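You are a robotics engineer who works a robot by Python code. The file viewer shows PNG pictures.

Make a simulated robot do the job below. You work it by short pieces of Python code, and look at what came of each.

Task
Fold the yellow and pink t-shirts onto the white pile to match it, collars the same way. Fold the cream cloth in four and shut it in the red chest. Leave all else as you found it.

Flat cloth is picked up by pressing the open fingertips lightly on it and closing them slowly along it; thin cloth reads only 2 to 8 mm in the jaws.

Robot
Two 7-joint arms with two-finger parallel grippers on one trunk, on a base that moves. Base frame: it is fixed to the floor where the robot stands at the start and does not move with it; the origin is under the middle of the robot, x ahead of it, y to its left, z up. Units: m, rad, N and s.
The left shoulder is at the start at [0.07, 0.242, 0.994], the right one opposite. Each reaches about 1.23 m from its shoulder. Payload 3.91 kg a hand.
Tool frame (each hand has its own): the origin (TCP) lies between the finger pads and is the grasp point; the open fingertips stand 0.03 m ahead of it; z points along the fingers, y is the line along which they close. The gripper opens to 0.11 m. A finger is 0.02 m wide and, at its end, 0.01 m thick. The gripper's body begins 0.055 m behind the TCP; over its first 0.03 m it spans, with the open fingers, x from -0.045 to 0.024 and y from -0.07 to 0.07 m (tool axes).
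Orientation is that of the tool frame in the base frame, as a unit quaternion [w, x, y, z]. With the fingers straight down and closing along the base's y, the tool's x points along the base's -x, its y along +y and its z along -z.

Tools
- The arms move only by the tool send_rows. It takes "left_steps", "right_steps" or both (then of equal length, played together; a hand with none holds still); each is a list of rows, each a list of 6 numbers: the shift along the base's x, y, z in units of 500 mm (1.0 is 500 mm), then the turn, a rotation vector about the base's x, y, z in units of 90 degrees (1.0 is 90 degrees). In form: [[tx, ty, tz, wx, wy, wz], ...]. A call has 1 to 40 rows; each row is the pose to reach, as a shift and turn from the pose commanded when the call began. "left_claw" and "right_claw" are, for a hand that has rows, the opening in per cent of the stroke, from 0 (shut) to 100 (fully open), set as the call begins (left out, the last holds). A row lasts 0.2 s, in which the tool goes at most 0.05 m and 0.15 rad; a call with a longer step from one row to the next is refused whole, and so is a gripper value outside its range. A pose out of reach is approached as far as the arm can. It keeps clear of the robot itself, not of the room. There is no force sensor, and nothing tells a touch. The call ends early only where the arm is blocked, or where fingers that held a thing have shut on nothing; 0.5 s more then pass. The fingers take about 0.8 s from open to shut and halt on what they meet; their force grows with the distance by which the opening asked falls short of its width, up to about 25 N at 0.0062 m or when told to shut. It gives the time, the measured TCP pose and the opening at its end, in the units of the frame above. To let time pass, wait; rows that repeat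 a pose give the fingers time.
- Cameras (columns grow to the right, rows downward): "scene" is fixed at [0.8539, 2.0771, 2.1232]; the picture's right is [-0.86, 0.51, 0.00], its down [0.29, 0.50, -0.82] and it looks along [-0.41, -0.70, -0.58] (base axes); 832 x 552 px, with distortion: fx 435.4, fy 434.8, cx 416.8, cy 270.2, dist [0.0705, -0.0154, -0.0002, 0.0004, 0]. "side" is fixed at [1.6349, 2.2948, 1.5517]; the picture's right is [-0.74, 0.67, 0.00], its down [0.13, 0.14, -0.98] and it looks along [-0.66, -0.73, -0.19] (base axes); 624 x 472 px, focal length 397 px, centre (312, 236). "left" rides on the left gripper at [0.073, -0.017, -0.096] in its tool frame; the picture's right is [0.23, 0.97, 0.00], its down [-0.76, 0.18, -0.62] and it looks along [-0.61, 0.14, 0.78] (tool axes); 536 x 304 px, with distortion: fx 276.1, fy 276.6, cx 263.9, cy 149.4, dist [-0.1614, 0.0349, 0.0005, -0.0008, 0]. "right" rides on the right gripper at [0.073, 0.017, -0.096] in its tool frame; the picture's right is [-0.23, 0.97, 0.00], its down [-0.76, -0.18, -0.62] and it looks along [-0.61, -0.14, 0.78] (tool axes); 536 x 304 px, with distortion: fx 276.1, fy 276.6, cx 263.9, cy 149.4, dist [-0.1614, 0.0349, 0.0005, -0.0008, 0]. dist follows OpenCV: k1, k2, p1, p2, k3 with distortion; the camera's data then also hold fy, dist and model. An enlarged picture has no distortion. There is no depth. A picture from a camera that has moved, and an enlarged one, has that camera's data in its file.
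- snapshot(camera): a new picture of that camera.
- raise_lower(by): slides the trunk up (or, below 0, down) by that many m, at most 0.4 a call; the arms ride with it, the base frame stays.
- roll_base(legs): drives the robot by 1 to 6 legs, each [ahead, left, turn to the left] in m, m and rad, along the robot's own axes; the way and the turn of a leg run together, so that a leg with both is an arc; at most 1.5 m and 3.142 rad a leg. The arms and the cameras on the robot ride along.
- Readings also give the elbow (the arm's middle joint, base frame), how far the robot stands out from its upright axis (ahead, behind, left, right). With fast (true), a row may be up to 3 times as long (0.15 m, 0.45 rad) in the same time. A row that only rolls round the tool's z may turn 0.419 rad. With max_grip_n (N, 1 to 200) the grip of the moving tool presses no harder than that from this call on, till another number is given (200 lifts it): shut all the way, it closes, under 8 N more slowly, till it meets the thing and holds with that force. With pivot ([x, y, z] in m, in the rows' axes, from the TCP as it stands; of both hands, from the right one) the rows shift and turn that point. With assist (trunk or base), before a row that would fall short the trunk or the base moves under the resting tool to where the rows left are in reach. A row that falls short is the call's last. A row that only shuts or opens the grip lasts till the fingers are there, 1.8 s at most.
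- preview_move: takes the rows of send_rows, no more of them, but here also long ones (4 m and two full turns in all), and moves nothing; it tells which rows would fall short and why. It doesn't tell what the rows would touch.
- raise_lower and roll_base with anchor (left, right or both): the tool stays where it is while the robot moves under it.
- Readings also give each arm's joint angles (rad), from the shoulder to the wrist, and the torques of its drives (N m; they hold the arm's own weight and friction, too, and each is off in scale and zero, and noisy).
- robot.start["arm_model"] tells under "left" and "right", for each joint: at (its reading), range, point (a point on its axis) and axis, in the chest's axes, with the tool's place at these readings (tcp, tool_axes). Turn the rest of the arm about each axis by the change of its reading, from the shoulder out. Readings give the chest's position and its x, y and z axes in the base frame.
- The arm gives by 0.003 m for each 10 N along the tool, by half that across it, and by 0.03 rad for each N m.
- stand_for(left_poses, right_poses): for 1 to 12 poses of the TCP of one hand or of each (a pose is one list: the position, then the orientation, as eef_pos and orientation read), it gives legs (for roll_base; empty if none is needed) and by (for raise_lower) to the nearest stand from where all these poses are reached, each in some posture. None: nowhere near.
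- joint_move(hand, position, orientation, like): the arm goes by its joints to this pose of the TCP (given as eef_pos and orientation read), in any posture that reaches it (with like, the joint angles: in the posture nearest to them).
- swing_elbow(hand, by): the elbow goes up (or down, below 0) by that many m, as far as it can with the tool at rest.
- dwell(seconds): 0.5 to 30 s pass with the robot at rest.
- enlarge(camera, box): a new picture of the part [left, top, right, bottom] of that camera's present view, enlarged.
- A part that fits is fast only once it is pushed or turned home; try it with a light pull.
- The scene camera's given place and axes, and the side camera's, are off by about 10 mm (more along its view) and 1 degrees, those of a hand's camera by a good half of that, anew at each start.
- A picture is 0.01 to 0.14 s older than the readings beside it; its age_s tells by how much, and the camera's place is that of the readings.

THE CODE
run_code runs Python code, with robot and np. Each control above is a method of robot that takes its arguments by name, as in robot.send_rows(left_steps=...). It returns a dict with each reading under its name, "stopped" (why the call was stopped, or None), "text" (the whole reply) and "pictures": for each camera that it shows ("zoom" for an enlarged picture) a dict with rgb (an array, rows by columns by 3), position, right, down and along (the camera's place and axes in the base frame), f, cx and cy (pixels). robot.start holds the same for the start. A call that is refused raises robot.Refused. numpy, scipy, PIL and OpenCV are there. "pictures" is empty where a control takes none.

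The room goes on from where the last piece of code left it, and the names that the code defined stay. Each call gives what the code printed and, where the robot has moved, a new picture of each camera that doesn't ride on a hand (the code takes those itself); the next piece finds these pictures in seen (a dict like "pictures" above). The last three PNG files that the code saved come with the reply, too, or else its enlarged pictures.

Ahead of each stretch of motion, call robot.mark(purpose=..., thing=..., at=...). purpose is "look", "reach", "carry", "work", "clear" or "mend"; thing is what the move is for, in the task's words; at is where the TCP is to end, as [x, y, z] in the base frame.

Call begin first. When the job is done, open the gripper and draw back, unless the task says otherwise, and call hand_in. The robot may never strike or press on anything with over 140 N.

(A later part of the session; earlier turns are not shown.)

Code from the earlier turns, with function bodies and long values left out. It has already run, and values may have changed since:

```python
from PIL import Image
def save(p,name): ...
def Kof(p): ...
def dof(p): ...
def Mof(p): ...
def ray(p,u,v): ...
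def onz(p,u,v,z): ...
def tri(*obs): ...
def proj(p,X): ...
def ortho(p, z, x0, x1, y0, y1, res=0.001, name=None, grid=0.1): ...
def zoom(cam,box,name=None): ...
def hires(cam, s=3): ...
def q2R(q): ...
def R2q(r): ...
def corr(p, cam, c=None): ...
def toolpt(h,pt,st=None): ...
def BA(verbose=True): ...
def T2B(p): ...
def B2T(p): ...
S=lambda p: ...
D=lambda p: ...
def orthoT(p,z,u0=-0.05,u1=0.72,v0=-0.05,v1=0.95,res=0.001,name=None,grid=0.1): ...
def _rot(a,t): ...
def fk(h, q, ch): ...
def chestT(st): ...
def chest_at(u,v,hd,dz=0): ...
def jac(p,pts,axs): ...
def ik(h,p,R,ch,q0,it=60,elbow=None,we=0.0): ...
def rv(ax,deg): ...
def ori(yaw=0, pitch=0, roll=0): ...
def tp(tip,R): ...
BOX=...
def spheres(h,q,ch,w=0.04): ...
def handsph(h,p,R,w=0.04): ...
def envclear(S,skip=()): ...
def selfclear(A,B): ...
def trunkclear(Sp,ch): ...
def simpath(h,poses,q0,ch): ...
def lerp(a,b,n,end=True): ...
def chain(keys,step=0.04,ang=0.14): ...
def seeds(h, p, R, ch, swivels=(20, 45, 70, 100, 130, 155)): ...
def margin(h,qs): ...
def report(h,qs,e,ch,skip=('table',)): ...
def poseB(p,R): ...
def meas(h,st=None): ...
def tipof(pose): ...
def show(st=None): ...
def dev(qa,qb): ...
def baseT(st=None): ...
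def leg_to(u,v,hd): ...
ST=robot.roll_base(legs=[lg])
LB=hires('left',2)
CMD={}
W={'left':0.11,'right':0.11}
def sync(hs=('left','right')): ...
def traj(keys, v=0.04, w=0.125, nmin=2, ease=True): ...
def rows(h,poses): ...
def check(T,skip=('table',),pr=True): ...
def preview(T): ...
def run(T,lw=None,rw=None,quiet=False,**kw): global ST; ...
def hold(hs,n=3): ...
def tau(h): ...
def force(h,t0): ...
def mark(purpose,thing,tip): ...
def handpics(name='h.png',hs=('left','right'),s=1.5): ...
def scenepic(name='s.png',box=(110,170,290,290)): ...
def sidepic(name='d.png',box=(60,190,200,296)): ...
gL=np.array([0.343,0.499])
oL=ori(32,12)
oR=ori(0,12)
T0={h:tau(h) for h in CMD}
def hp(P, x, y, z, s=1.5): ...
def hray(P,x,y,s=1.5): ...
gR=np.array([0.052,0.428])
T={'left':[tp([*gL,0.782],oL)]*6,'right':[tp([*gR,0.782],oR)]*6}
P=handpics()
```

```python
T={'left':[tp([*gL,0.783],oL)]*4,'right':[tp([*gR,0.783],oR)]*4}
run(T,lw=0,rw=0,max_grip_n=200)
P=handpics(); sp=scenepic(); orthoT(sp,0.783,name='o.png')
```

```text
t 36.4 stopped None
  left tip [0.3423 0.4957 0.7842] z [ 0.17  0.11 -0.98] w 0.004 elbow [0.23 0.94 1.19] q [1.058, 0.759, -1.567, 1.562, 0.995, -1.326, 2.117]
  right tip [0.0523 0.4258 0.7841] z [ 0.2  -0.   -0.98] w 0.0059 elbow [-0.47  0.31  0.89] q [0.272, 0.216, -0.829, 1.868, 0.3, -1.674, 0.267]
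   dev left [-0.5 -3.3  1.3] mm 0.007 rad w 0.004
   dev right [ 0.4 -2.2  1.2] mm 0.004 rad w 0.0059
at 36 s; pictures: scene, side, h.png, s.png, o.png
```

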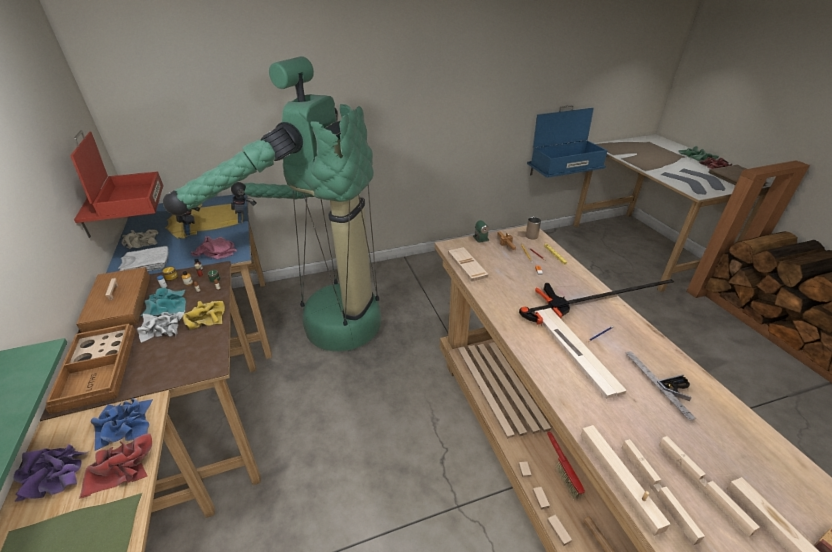

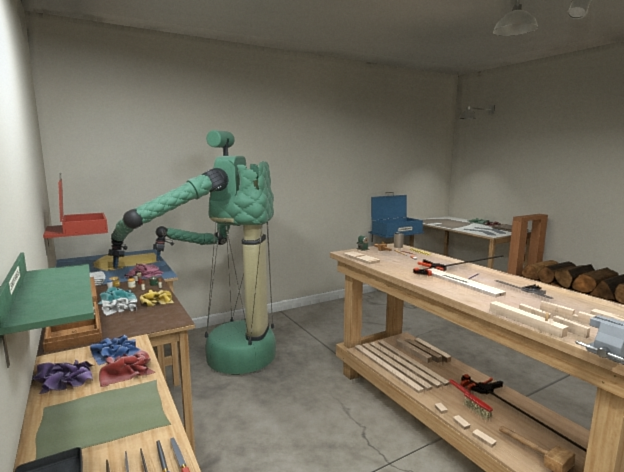

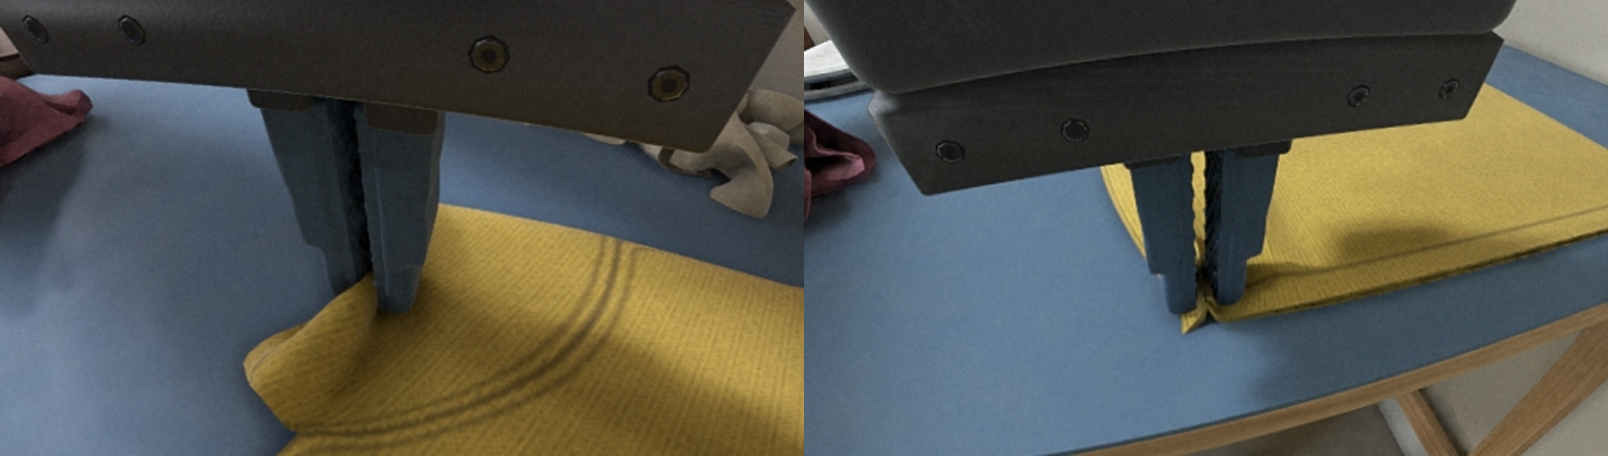

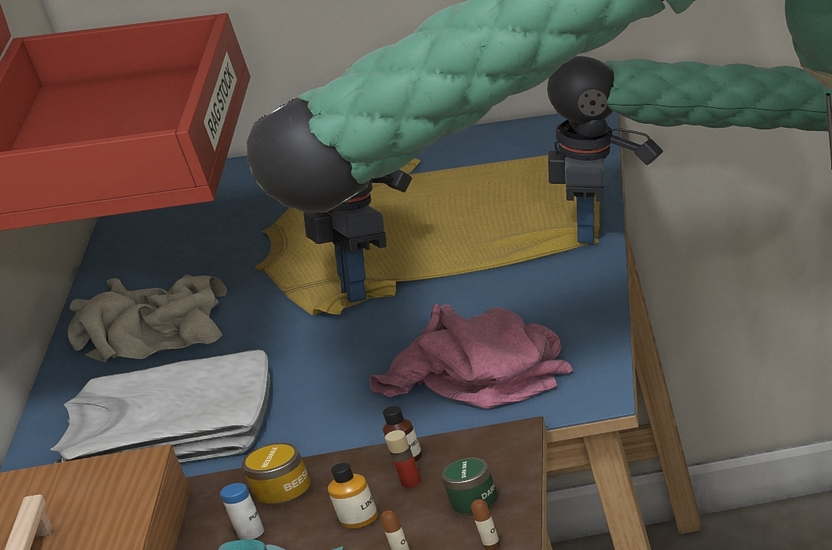

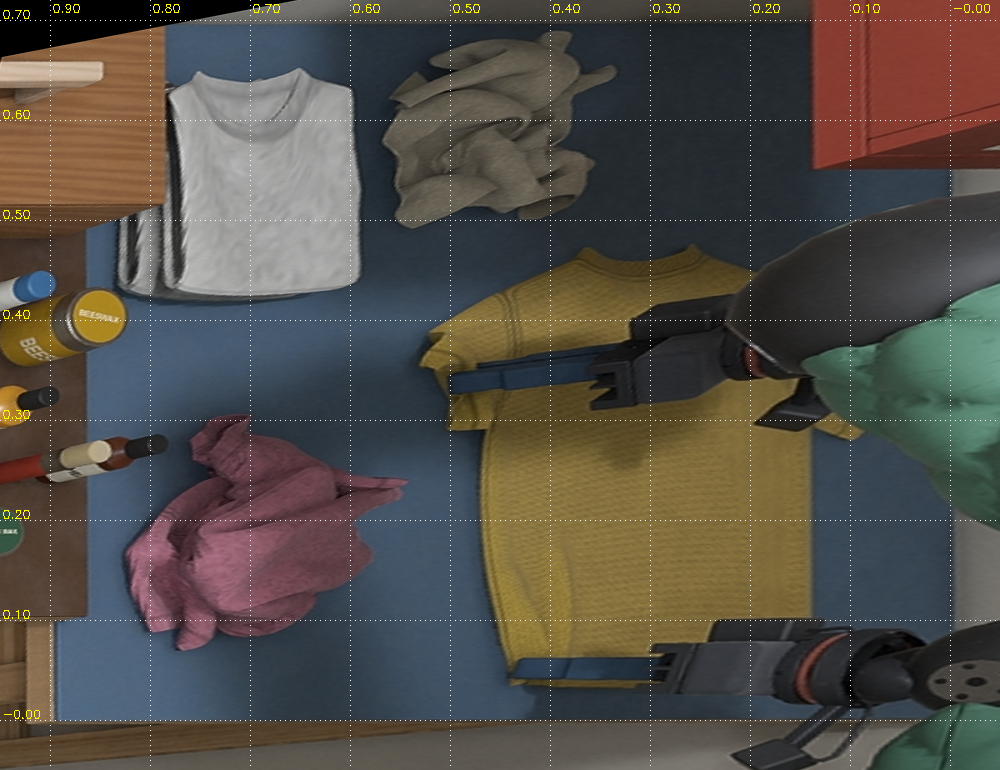

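```python
def arc(p0,p1,H,z0,z1,n=6):
    out=[]
    for a in np.linspace(0,np.pi,n+1)[1:]:
        s=(1-np.cos(a))/2; p=np.array(p0)+s*(np.array(p1)-np.array(p0)); out.append((np.array([p[0],p[1],z0+(z1-z0)*s+H*np.sin(a)]),a/np.pi))
    return out
KLf=[tp(p,ori(32-64*s,12+3*s,42*s)) for p,s in arc([0.343,0.499],[0.345,0.299],0.075,0.785,0.803)]
KRf=[tp(p,ori(0,12+8*s,45*s)) for p,s in arc([0.052,0.428],[0.050,0.368],0.024,0.785,0.799)]
T=traj({'left':KLf,'right':KRf},v=0.022,w=0.1); check(T); print(preview(T))
```

```text
left 16 rows err 0.000 marg 0.35 j6 shelf 0.026 rwall 0.170 trunk 0.22 elbow v 0.64..0.93 z 1.19..1.24 q [ 1.26  0.22 -1.94  1.11  0.88 -1.59  1.1 ] handtable 0.045
right 16 rows err 0.000 marg 0.34 j6 rwall 0.184 shelf 0.329 trunk 0.05 elbow v 0.31..0.33 z 0.88..0.89 q [ 0.16  0.21 -0.4   1.73  1.07 -1.51  0.02] handtable 0.033
arms apart 0.124 at row 15
every row is in reach
at 36 s; pictures: scene, side
```

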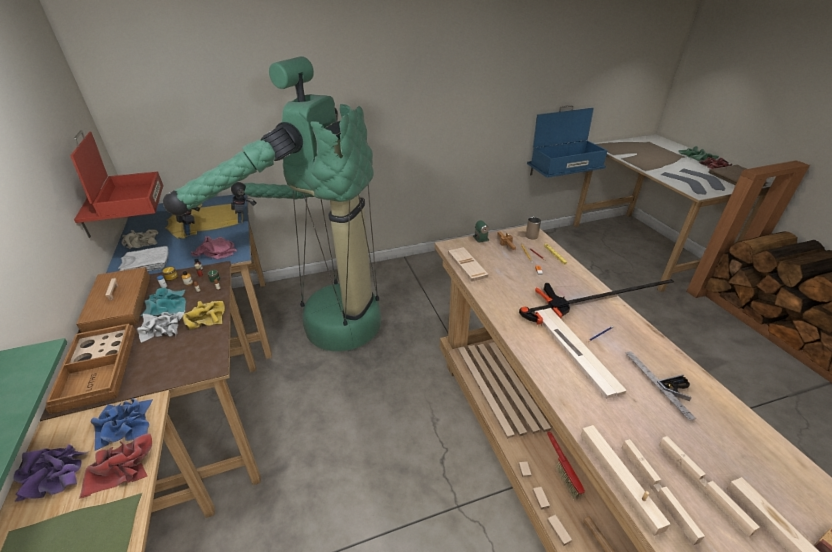

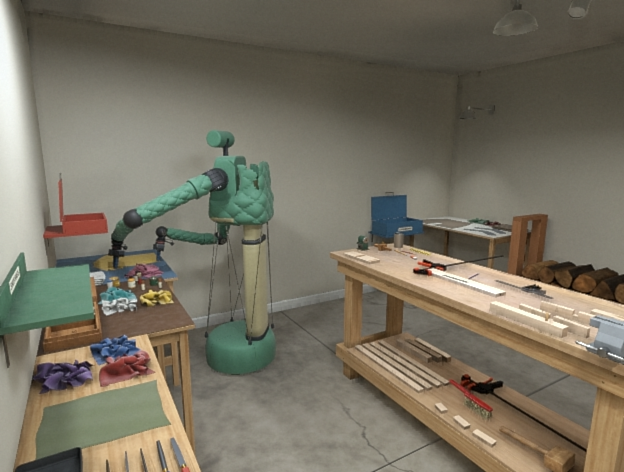

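```python
KLf=[tp(p,ori(32-64*s,22,42*s)) for p,s in arc([0.343,0.499],[0.345,0.299],0.075,0.785,0.803)]
T=traj({'left':KLf,'right':KRf},v=0.022,w=0.1); check(T)
mark('work','yellow t-shirt',[0.345,0.299,0.803])
run(T)
P=handpics(); sp=scenepic(); orthoT(sp,0.785,name='o.png')
```

```text
left 17 rows err 0.000 marg 0.38 j6 shelf 0.042 rwall 0.188 trunk 0.23 elbow v 0.66..0.93 z 1.19..1.24 q [ 1.27  0.25 -1.97  1.19  0.78 -1.55  1.15] handtable 0.041
right 17 rows err 0.000 marg 0.34 j6 rwall 0.184 shelf 0.329 trunk 0.05 elbow v 0.31..0.33 z 0.88..0.89 q [ 0.16  0.21 -0.4   1.73  1.07 -1.51  0.02] handtable 0.033
arms apart 0.117 at row 16
t 40.9 stopped None
  left tip [0.3445 0.2964 0.8033] z [ 0.65  0.33 -0.69] w 0.0038 elbow [0.2  0.66 1.22] q [1.272, 0.253, -1.974, 1.197, 0.784, -1.55, 1.168]
  right tip [0.0502 0.3665 0.7986] z [ 0.34  0.67 -0.66] w 0.0038 elbow [-0.52  0.33  0.88] q [0.161, 0.211, -0.405, 1.733, 1.065, -1.51, 0.019]
   dev left [-0.5 -2.6  0.2] mm 0.005 rad w 0.0038
   dev right [ 0.2 -1.6 -0.5] mm 0.004 rad w 0.0038
at 41 s; pictures: scene, side, h.png, s.png, o.png
```

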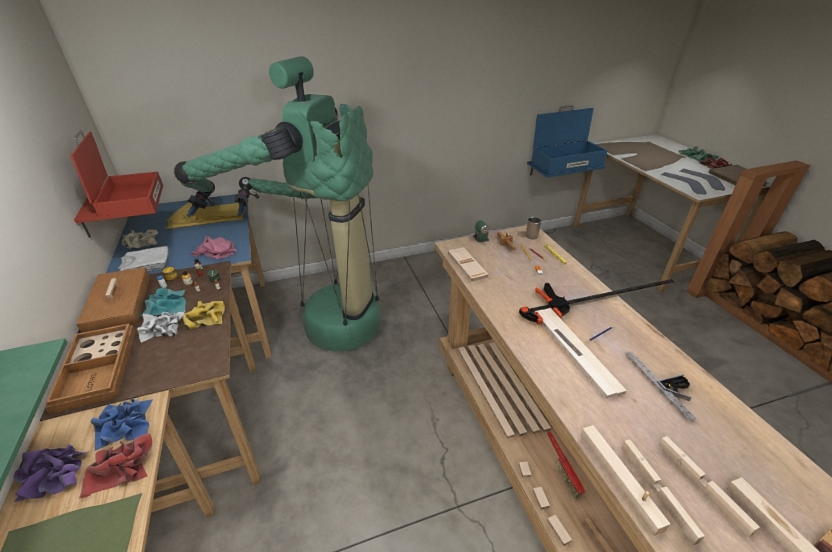

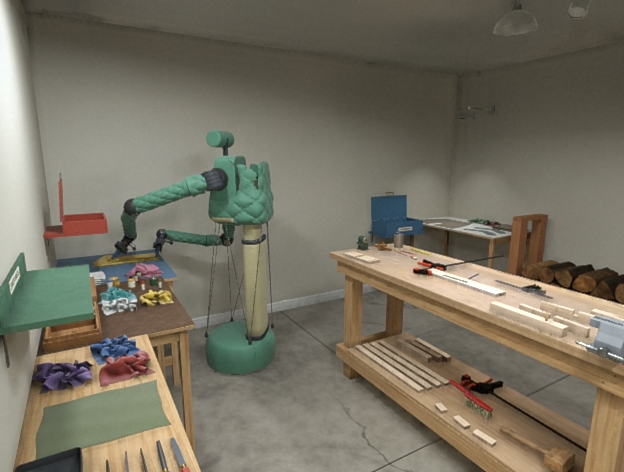

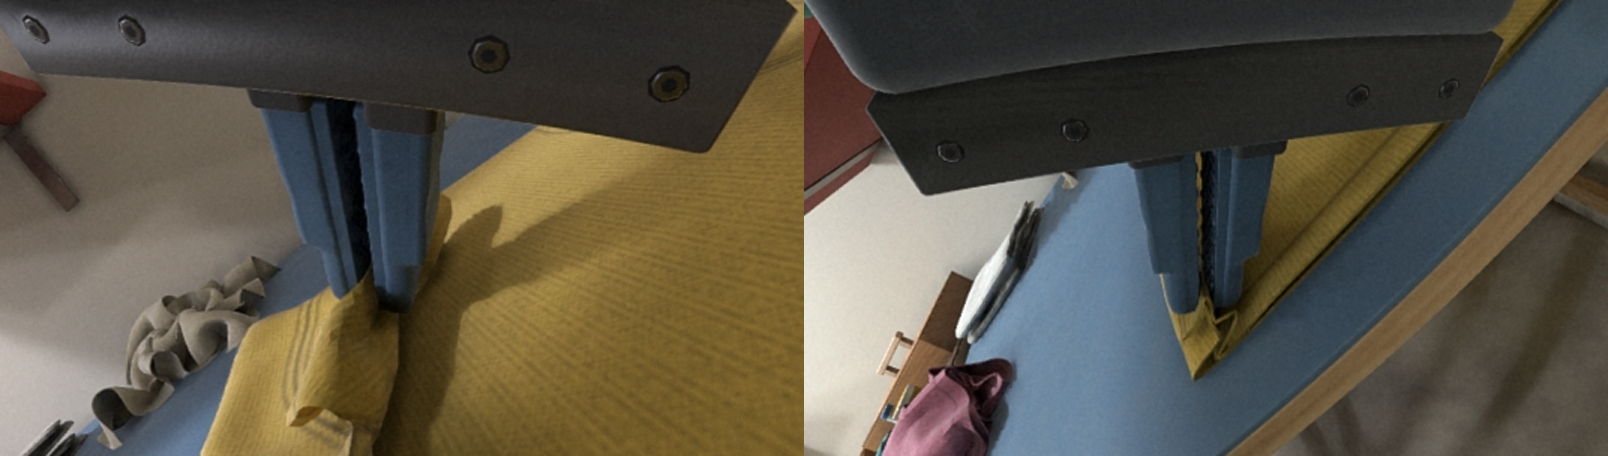

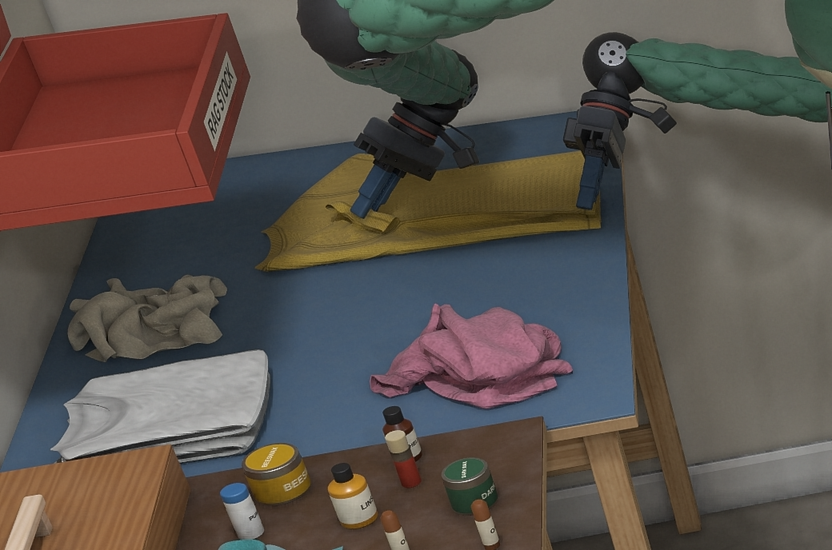

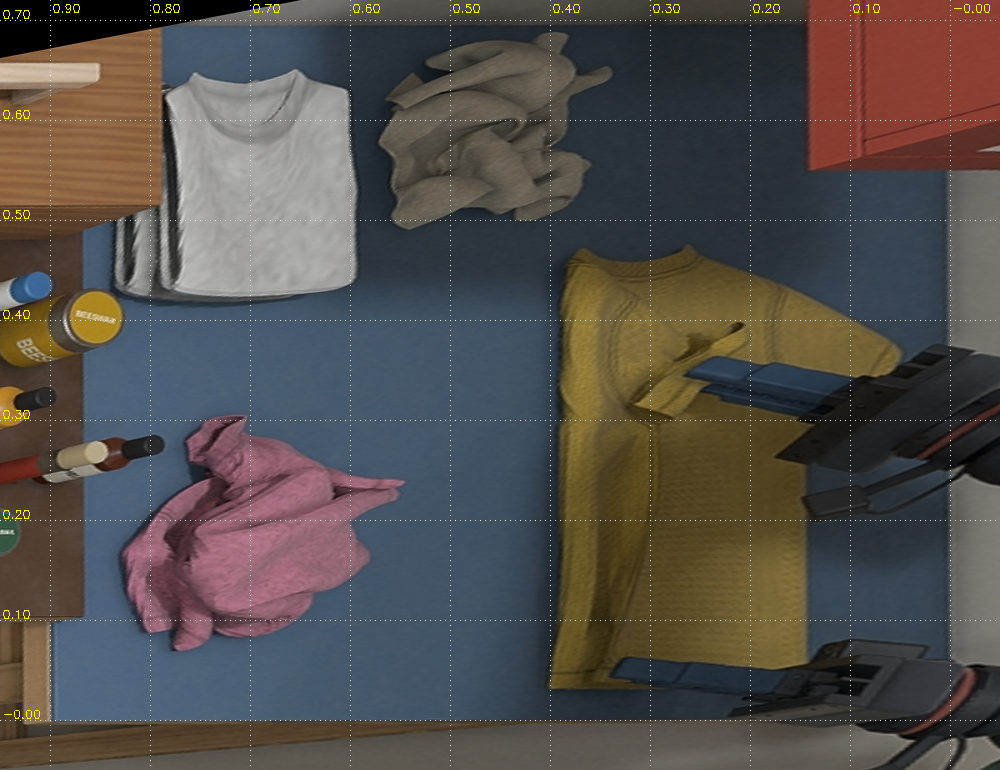

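```python
kl=[tp([0.338,0.283,0.808],ori(-32,22,40)),tp([0.325,0.25,0.815],ori(-32,22,25)),tp([0.32,0.17,0.86],ori(-32,22,0))]
kr=[tp([0.050,0.355,0.806],ori(0,20,42)),tp([0.05,0.325,0.812],ori(0,18,25)),tp([0.05,0.22,0.86],ori(0,14,0))]
T=traj({'left':kl,'right':kr},v=0.022,w=0.12)
for h in T: T[h]=[tp(tipof(CMD[h])+[0,0,0.003],CMD[h][1])]*1+T[h]
check(T)
mark('clear','yellow t-shirt',[0.32,0.17,0.86])
run(T,lw=0.036,rw=0.034)
P=handpics(); sp=scenepic(); orthoT(sp,0.785,name='o.png')
```

```text
left 12 rows err 0.000 marg 0.45 j6 shelf 0.079 rwall 0.135 trunk 0.23 elbow v 0.65..0.69 z 1.22..1.22 q [ 1.24  0.33 -1.67  1.24  0.96 -1.1   1.17] handtable 0.044
right 12 rows err 0.000 marg 0.33 j6 rwall 0.131 shelf 0.379 trunk 0.05 elbow v 0.20..0.33 z 0.88..0.93 q [ 0.38  0.39 -0.61  1.87  0.54 -1.68  0.09] handtable 0.036
arms apart 0.106 at row 4
t 43.8 stopped None
  left tip [0.3195 0.1667 0.8595] z [ 0.32 -0.2  -0.93] w 0.0358 elbow [0.21 0.69 1.22] q [1.243, 0.332, -1.665, 1.243, 0.953, -1.107, 1.176]
  right tip [0.0499 0.2178 0.8596] z [ 0.24  0.   -0.97] w 0.0338 elbow [-0.49  0.2   0.94] q [0.384, 0.4, -0.616, 1.874, 0.548, -1.676, 0.091]
   dev left [-0.5 -3.4 -0.5] mm 0.003 rad w 0.0358
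   dev right [-0.1 -2.3 -0.4] mm 0.003 rad w 0.0338
at 44 s; pictures: scene, side, h.png, s.png, o.png
```

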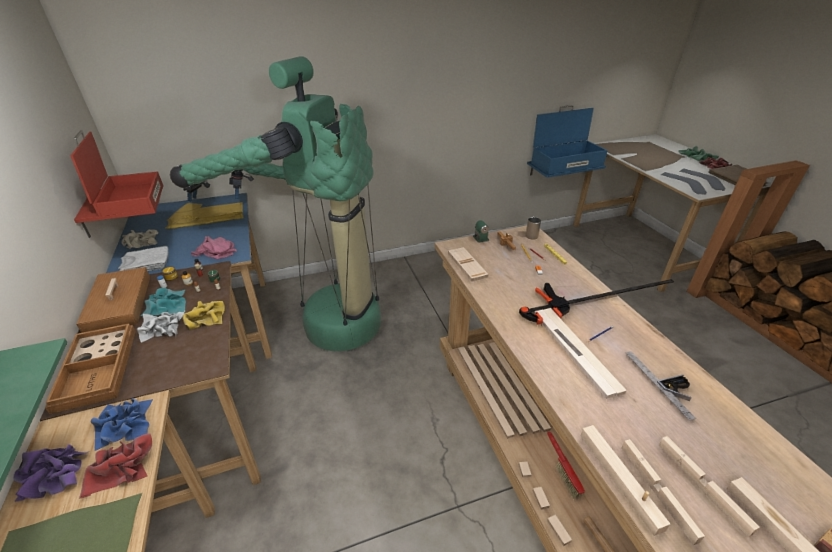

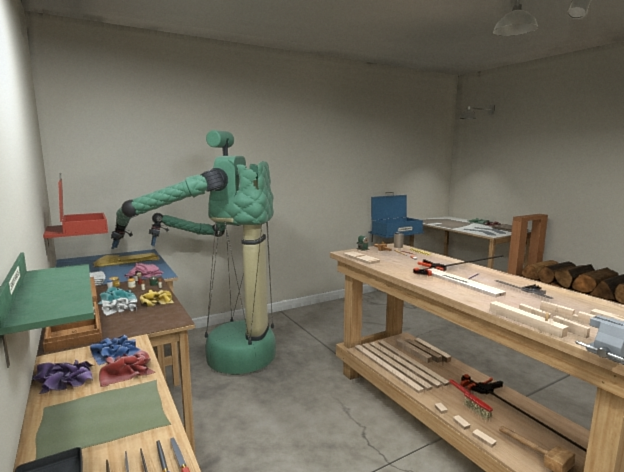

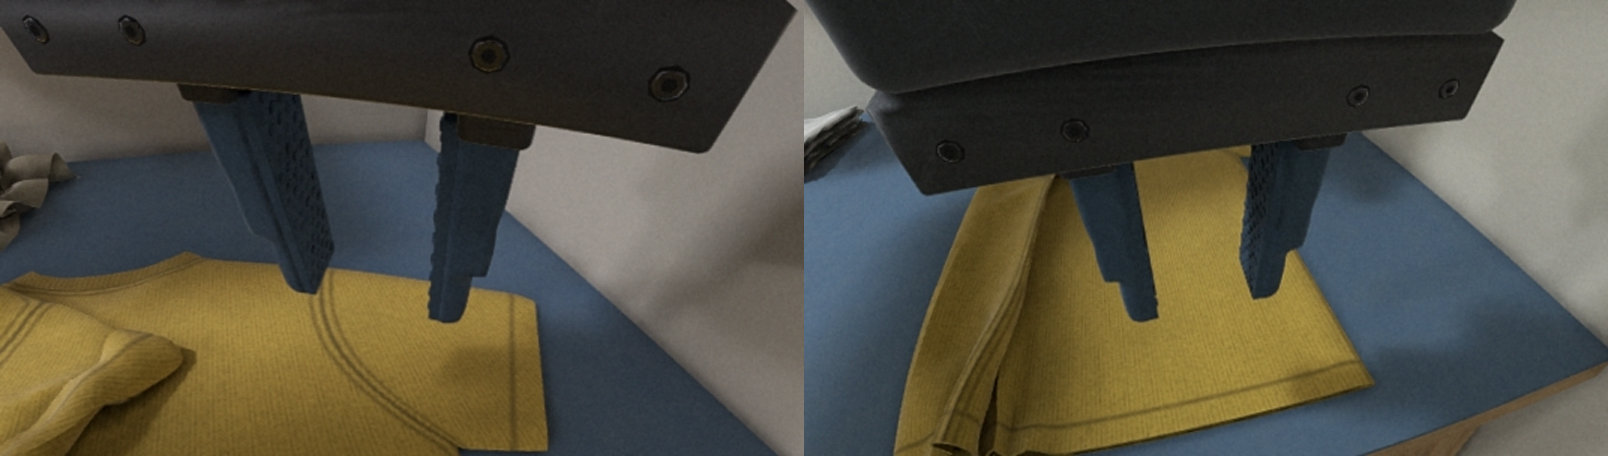

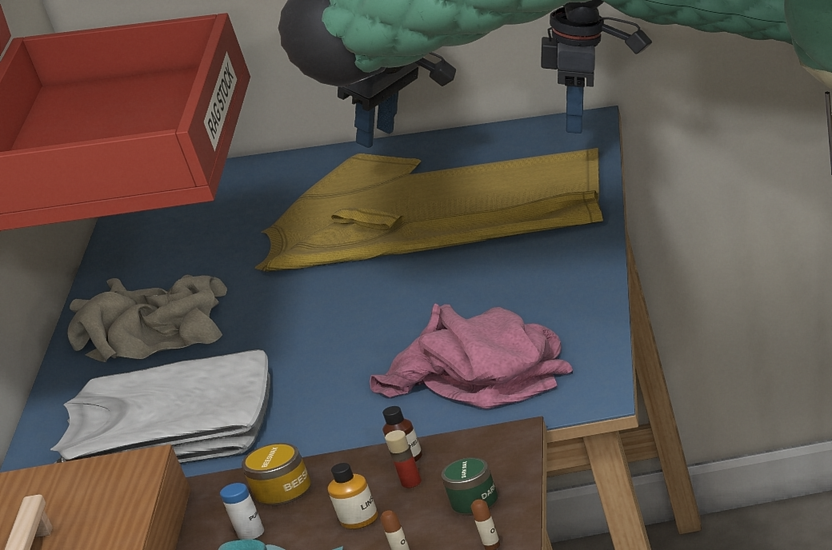

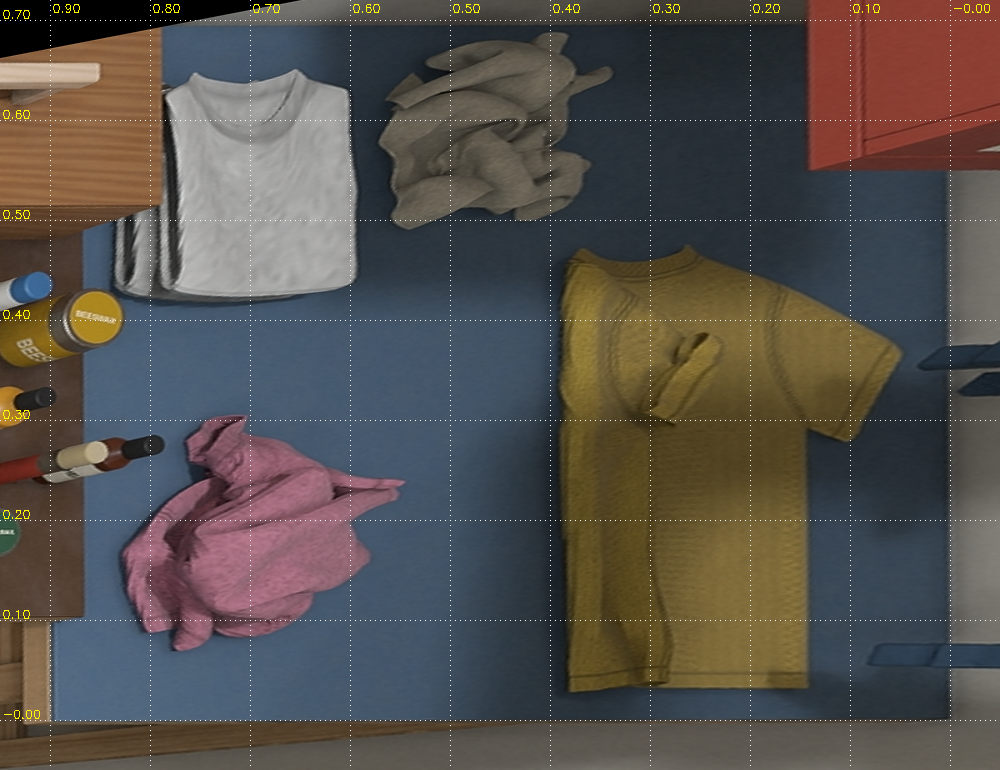

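```python
za=scenepic('a.png',(160,195,250,255)); zb=sidepic('b.png',(85,240,165,290))
a=orthoT(P['left'],0.783,0.0,0.55,-0.02,0.45); b=orthoT(P['right'],0.783,0.0,0.55,-0.02,0.45)
Image.fromarray(np.hstack([a,b])).save('c.png')
for xy in [(534,297),(548,449),(1376,384),(995,452)]: print(hp(P,*xy,0.783))
```

```text
[0.3747 0.0441 0.783 ]
[0.2825 0.0992 0.783 ]
[0.0308 0.1362 0.783 ]
[0.0401 0.3277 0.783 ]
at 44 s; pictures: a.png, b.png, c.png
```

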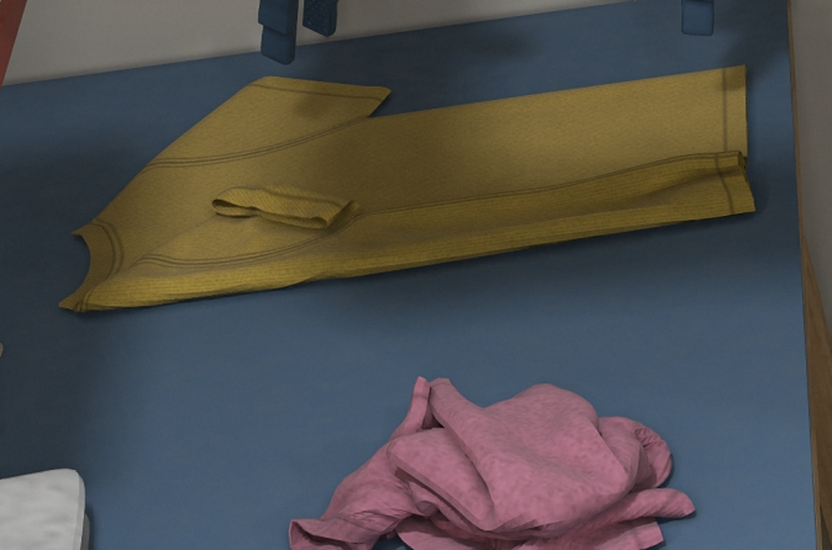

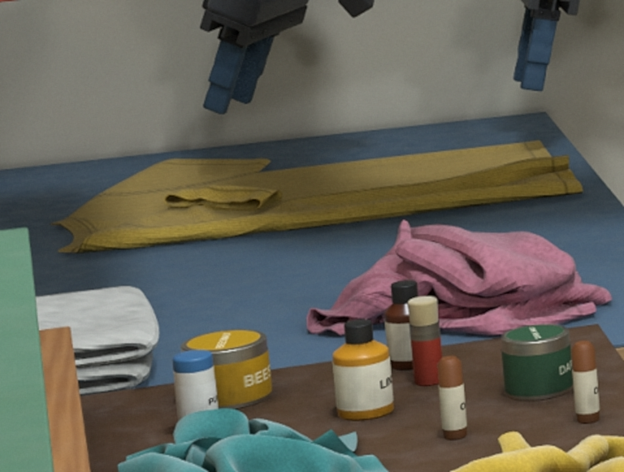

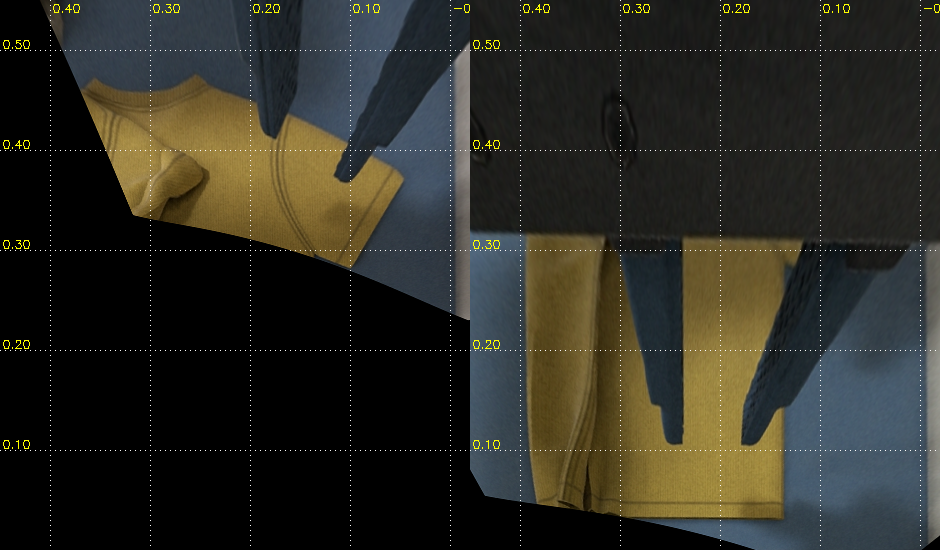

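```python
for a,b in [((213,206),(165,199)),((330,226),(262,205)),((742,153),(568,157)),((755,211),(583,191))]:
    X,e=tri((za,*a),(zb,*b)); print(B2T(X),np.round(e,4))
BOX['rwall']=([-3,-1,0],[3,-0.012,3])
oLs=ori(-32,14); oRs=ori(0,14)
kl=[tp([0.365,0.33,0.835],oLs),tp([0.368,0.345,0.794],oLs),tp([0.335,0.292,0.7925],oLs),tp([0.305,0.245,0.791],oLs),tp([0.30,0.21,0.83],oLs)]
kr=[tp([0.058,0.36,0.84],oRs),tp([0.06,0.378,0.797],oRs),tp([0.06,0.34,0.793],oRs),tp([0.06,0.295,0.791],oRs),tp([0.055,0.25,0.83],oRs)]
T=traj({'left':kl,'right':kr},v=0.028,w=0.12); check(T)
mark('work','yellow t-shirt',[0.305,0.245,0.791])
run(T,lw=0.013,rw=0.013)
P=handpics(); za=scenepic('a.png',(160,195,250,255)); orthoT(za,0.785,0,0.55,0,0.5,name='o.png')
```

```text
[0.3808 0.2795 0.7978] [0.0007 0.0007]
[0.3033 0.3291 0.7939] [0.0001 0.0001]
[0.032  0.3359 0.8081] [0.0009 0.0009]
[0.0282 0.3822 0.7847] [0.0002 0.0002]
left 16 rows err 0.000 marg 0.77 j2 shelf 0.017 rwall 0.156 trunk 0.24 elbow v 0.71..0.83 z 1.19..1.23 q [ 1.22  0.38 -1.66  1.28  1.07 -1.15  1.11] handtable 0.054
right 16 rows err 0.000 marg 0.29 j6 rwall 0.137 shelf 0.324 trunk 0.08 elbow v 0.20..0.27 z 0.90..0.93 q [ 0.36  0.38 -0.66  1.85  0.51 -1.64  0.12] handtable 0.054
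arms apart 0.102 at row 13
t 47.4 stopped None
  left tip [0.299  0.2071 0.8297] z [ 0.21 -0.13 -0.97] w 0.0128 elbow [0.22 0.72 1.21] q [1.213, 0.37, -1.663, 1.274, 1.063, -1.143, 1.121]
  right tip [0.0551 0.2475 0.8295] z [ 0.24  0.   -0.97] w 0.0128 elbow [-0.49  0.21  0.93] q [0.363, 0.377, -0.663, 1.852, 0.51, -1.632, 0.117]
   dev left [-1.2 -2.8 -0.3] mm 0.005 rad w 0.0128
   dev right [ 0.2 -2.6 -0.5] mm 0.005 rad w 0.0128
at 47 s; pictures: scene, side, h.png, a.png, o.png
```

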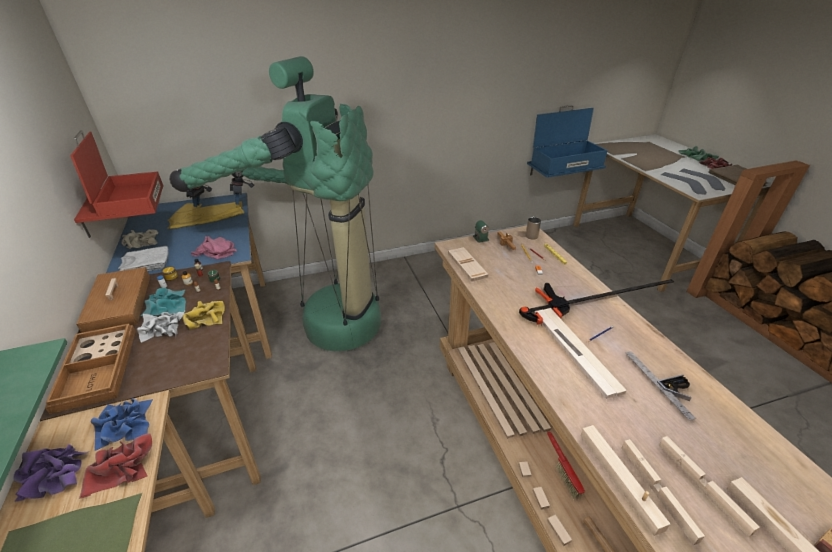

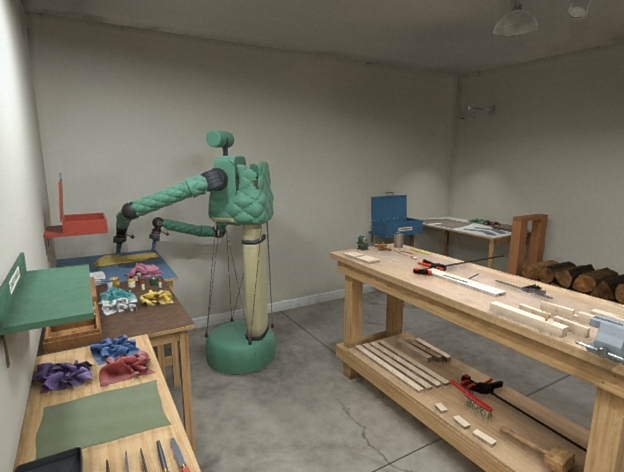

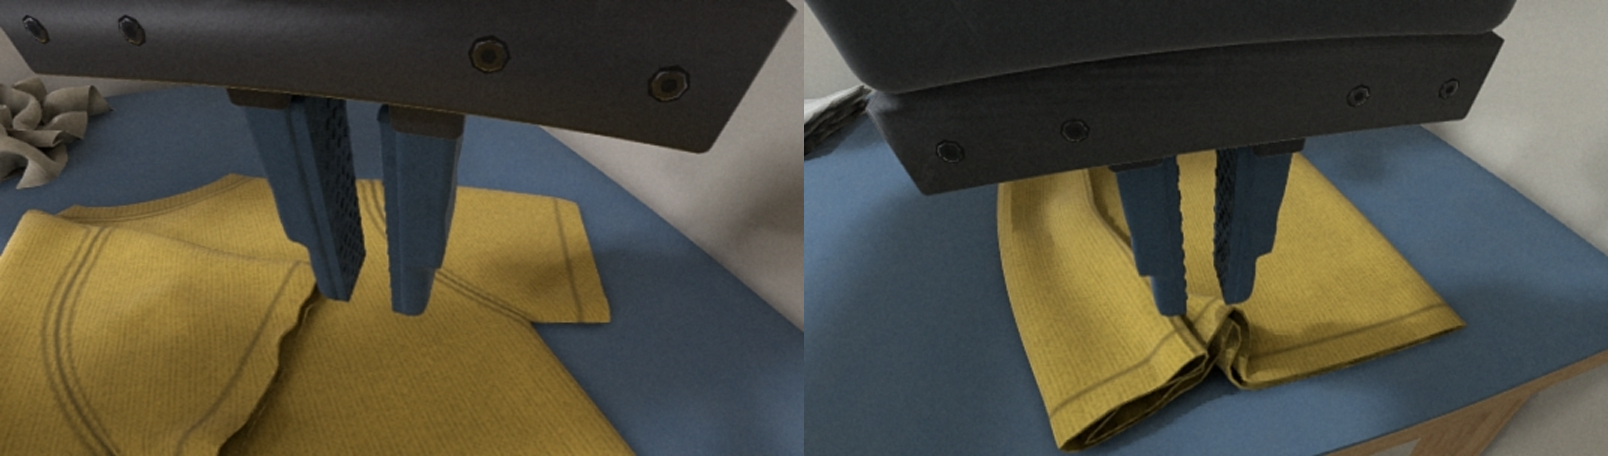

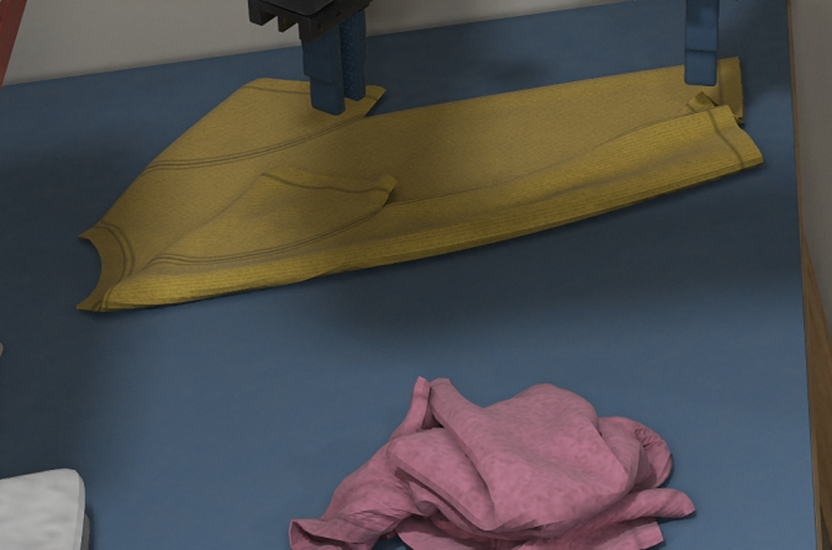

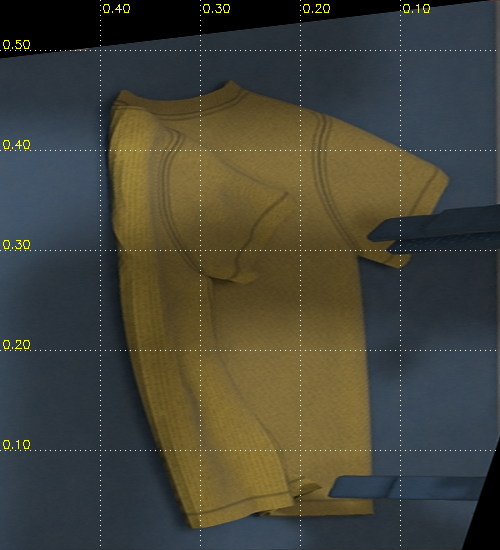

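```python
print(hp(P,1060,448,0.784),hp(P,1466,324,0.783),hp(P,1240,388,0.783))
oRs=ori(0,10)
kr=[tp([0.05,0.285,0.825],oRs),tp([0.048,0.292,0.80],oRs),tp([0.048,0.293,0.7865],oRs)]
T=traj({'right':kr},v=0.018); check(T)
mark('mend','yellow t-shirt',[0.055,0.378,0.787])
t0=tau('right'); run(T); print(force('right',t0))
if force('right',t0)[2]<25:
    z=meas('right'); zc_=tipof(z)[2]
    T=traj({'right':[tp([0.057,0.378,min(0.7865,zc_-0.0005) if zc_<0.788 else zc_-0.0015],oRs)]},v=0.016); run(T)
P=handpics(); za=scenepic('a.png',(160,195,250,255)); orthoT(za,0.785,0,0.55,0,0.5,name='o.png')
```

```text
[0.0259 0.3148 0.784 ] [0.0368 0.1216 0.783 ] [0.0363 0.2382 0.783 ]
right 7 rows err 0.000 marg 0.30 j6 rwall 0.151 shelf 0.355 trunk 0.11 elbow v 0.21..0.23 z 0.91..0.92 q [ 0.34  0.34 -0.73  1.82  0.46 -1.65  0.16] handtable 0.050
arms apart 0.098 at row 1
t 49.1 stopped None
  left tip [0.2993 0.2076 0.8298] z [ 0.21 -0.13 -0.97] w 0.0128 elbow [0.22 0.72 1.21] q [1.213, 0.37, -1.663, 1.272, 1.063, -1.143, 1.119]
  right tip [0.0477 0.2914 0.7869] z [ 0.18  0.   -0.98] w 0.0128 elbow [-0.49  0.24  0.92] q [0.337, 0.34, -0.724, 1.817, 0.456, -1.644, 0.154]
   dev right [-0.4 -1.7  0.4] mm 0.005 rad w 0.0128
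[ 0.5459 -2.2175  1.955 ]
t 50.9 stopped None
  left tip [0.2995 0.2078 0.8297] z [ 0.21 -0.13 -0.97] w 0.0128 elbow [0.22 0.72 1.21] q [1.213, 0.37, -1.663, 1.272, 1.063, -1.143, 1.119]
  right tip [0.0577 0.3765 0.7867] z [ 0.18 -0.   -0.98] w 0.0128 elbow [-0.47  0.28  0.9 ] q [0.316, 0.257, -0.801, 1.84, 0.37, -1.681, 0.236]
   dev right [ 0.5 -1.5  0.3] mm 0.005 rad w 0.0128
at 51 s; pictures: scene, side, h.png, a.png, o.png
```

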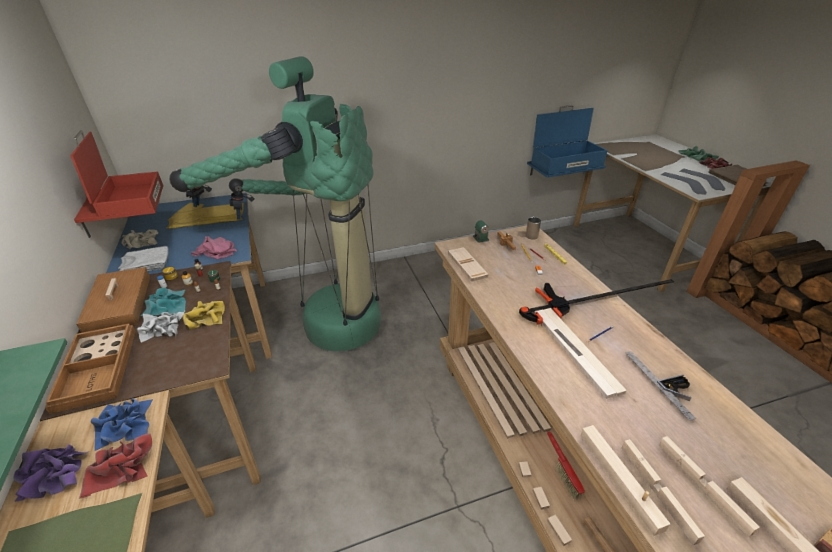

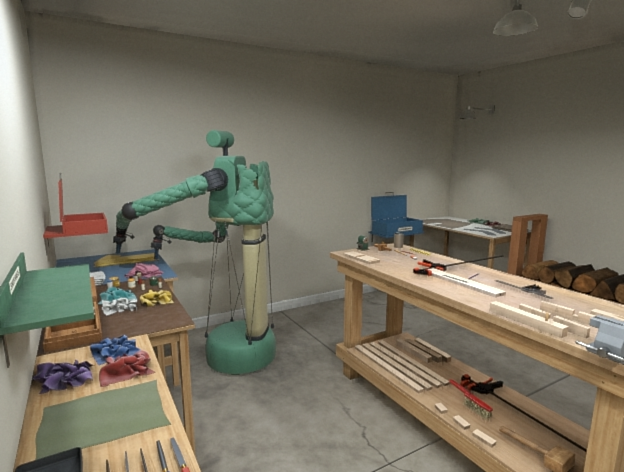

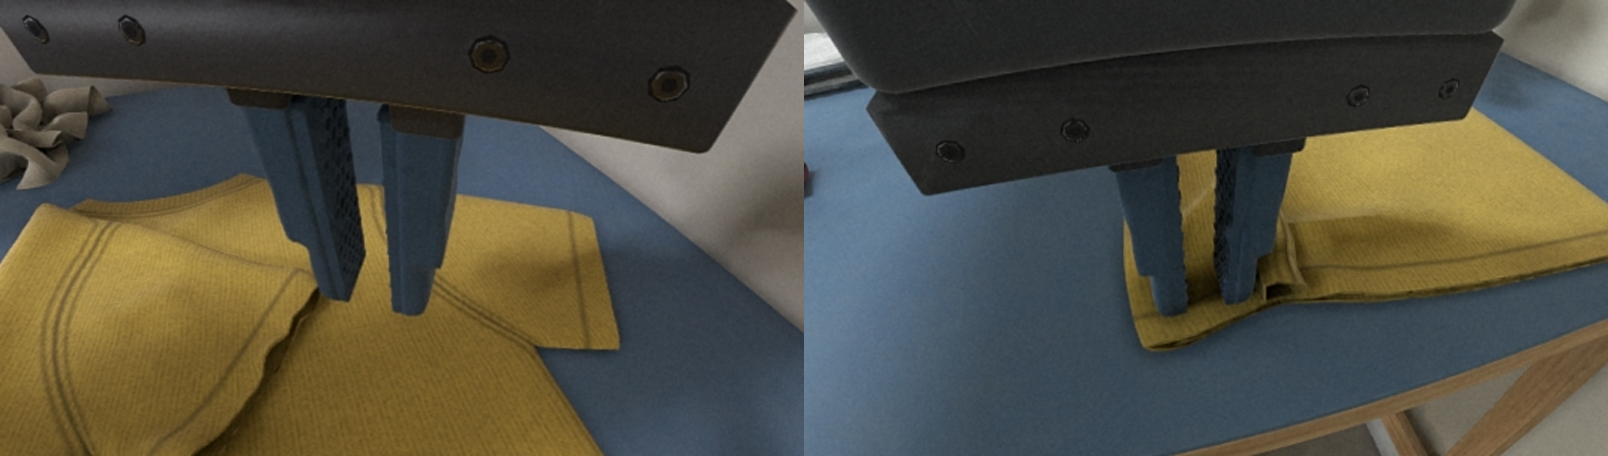

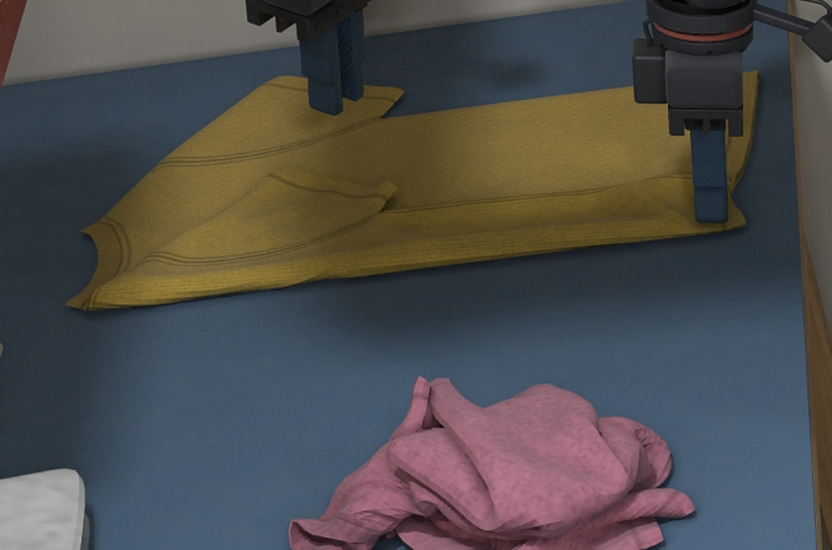

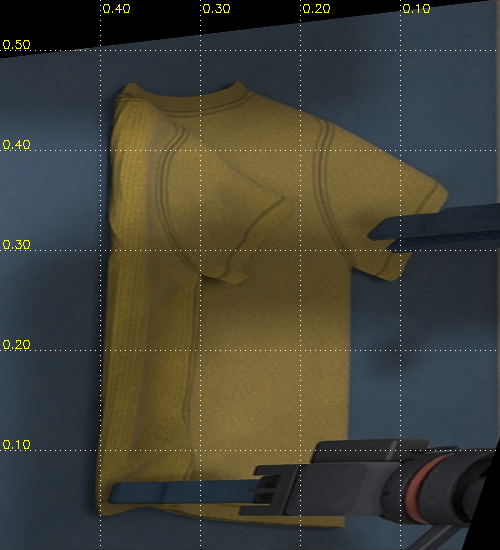

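```python
c1_,c2_=hp(P,591,215,0.783),hp(P,619,349,0.783); print(c1_,c2_)
cc=(c1_+c2_)/2; e=(c1_-c2_)[:2]; e/=np.linalg.norm(e); nin=np.array([-e[1],e[0]]); print(cc,nin)
gL=cc[:2]+0.021*nin+[0,0.003]; yawL=-np.degrees(np.arctan2(nin[0],nin[1])); gR=np.array([0.041,0.177])
oL=ori(yawL,18); oR=ori(0,12); print(gL,yawL)
kl=[tp([0.305,0.19,0.83],oL),tp([0.325,0.12,0.825],oL),tp([*gL,0.80],oL),tp([*gL,0.792],oL)]
kr=[tp([0.055,0.37,0.82],oR),tp([0.048,0.25,0.83],oR),tp([*gR,0.805],oR),tp([*gR,0.791],oR)]
T=traj({'left':kl,'right':kr},v=0.035); W.update(left=0.034,right=0.034); check(T); print(preview(T))
```

```text
[0.3619 0.048  0.783 ] [0.2719 0.1052 0.783 ]
[0.3169 0.0766 0.783 ] [0.5359 0.8443]
[0.3282 0.0973] -32.40649397356101
left 10 rows err 0.000 marg 0.51 j2 rwall 0.063 shelf 0.075 trunk 0.20 elbow v 0.59..0.71 z 1.18..1.21 q [ 1.18  0.11 -1.65  0.82  1.08 -1.03  0.95] handtable 0.053
right 10 rows err 0.000 marg 0.29 j6 rwall 0.123 shelf 0.325 trunk 0.08 elbow v 0.19..0.27 z 0.90..0.94 q [ 0.37  0.43 -0.62  1.74  0.56 -1.57  0.02] handtable 0.054
arms apart 0.134 at row 6
every row is in reach
at 51 s; pictures: scene, side
```

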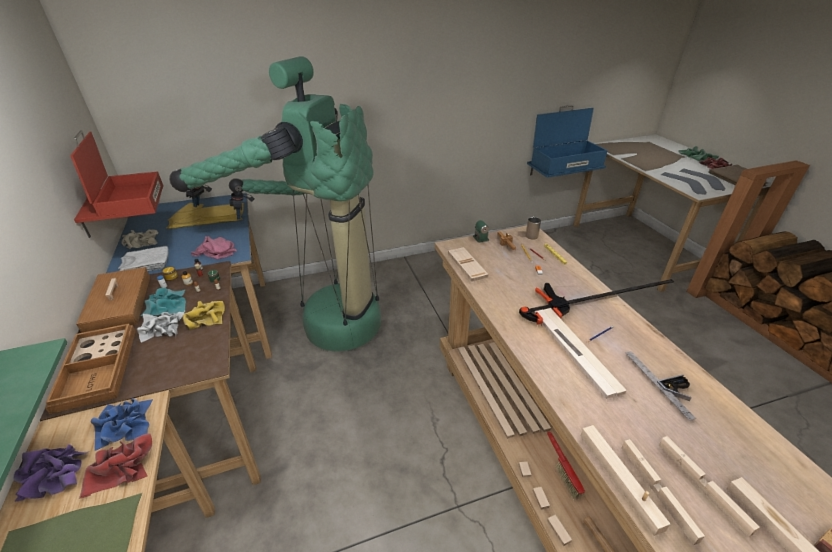

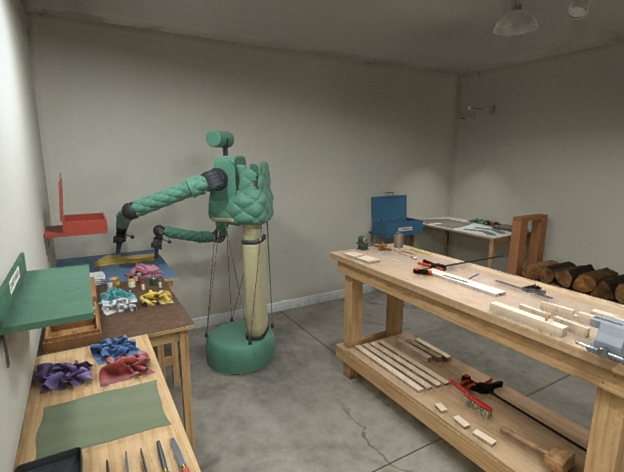

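```python
mark('reach','yellow t-shirt',[*gL,0.784])
run({h:T[h][:2] for h in T},quiet=True)
run({h:T[h][2:] for h in T},lw=0.034,rw=0.034)
P=handpics()
```

```text
dev left [-1.1 -3.1 -0. ] mm 0.005 rad w 0.0128
   dev right [ 0.2 -1.7 -0.4] mm 0.006 rad w 0.0128
t 53.8 stopped None
  left tip [0.3276 0.0936 0.7916] z [ 0.27 -0.17 -0.95] w 0.0338 elbow [0.15 0.59 1.18] q [1.176, 0.105, -1.634, 0.826, 1.059, -1.03, 0.958]
  right tip [0.0407 0.1749 0.7903] z [ 0.21  0.01 -0.98] w 0.0338 elbow [-0.51  0.19  0.94] q [0.367, 0.431, -0.621, 1.747, 0.564, -1.566, 0.021]
   dev left [-0.7 -3.7 -0.4] mm 0.006 rad w 0.0338
   dev right [-0.3 -2.3 -0.7] mm 0.005 rad w 0.0338
at 54 s; pictures: scene, side, h.png
```

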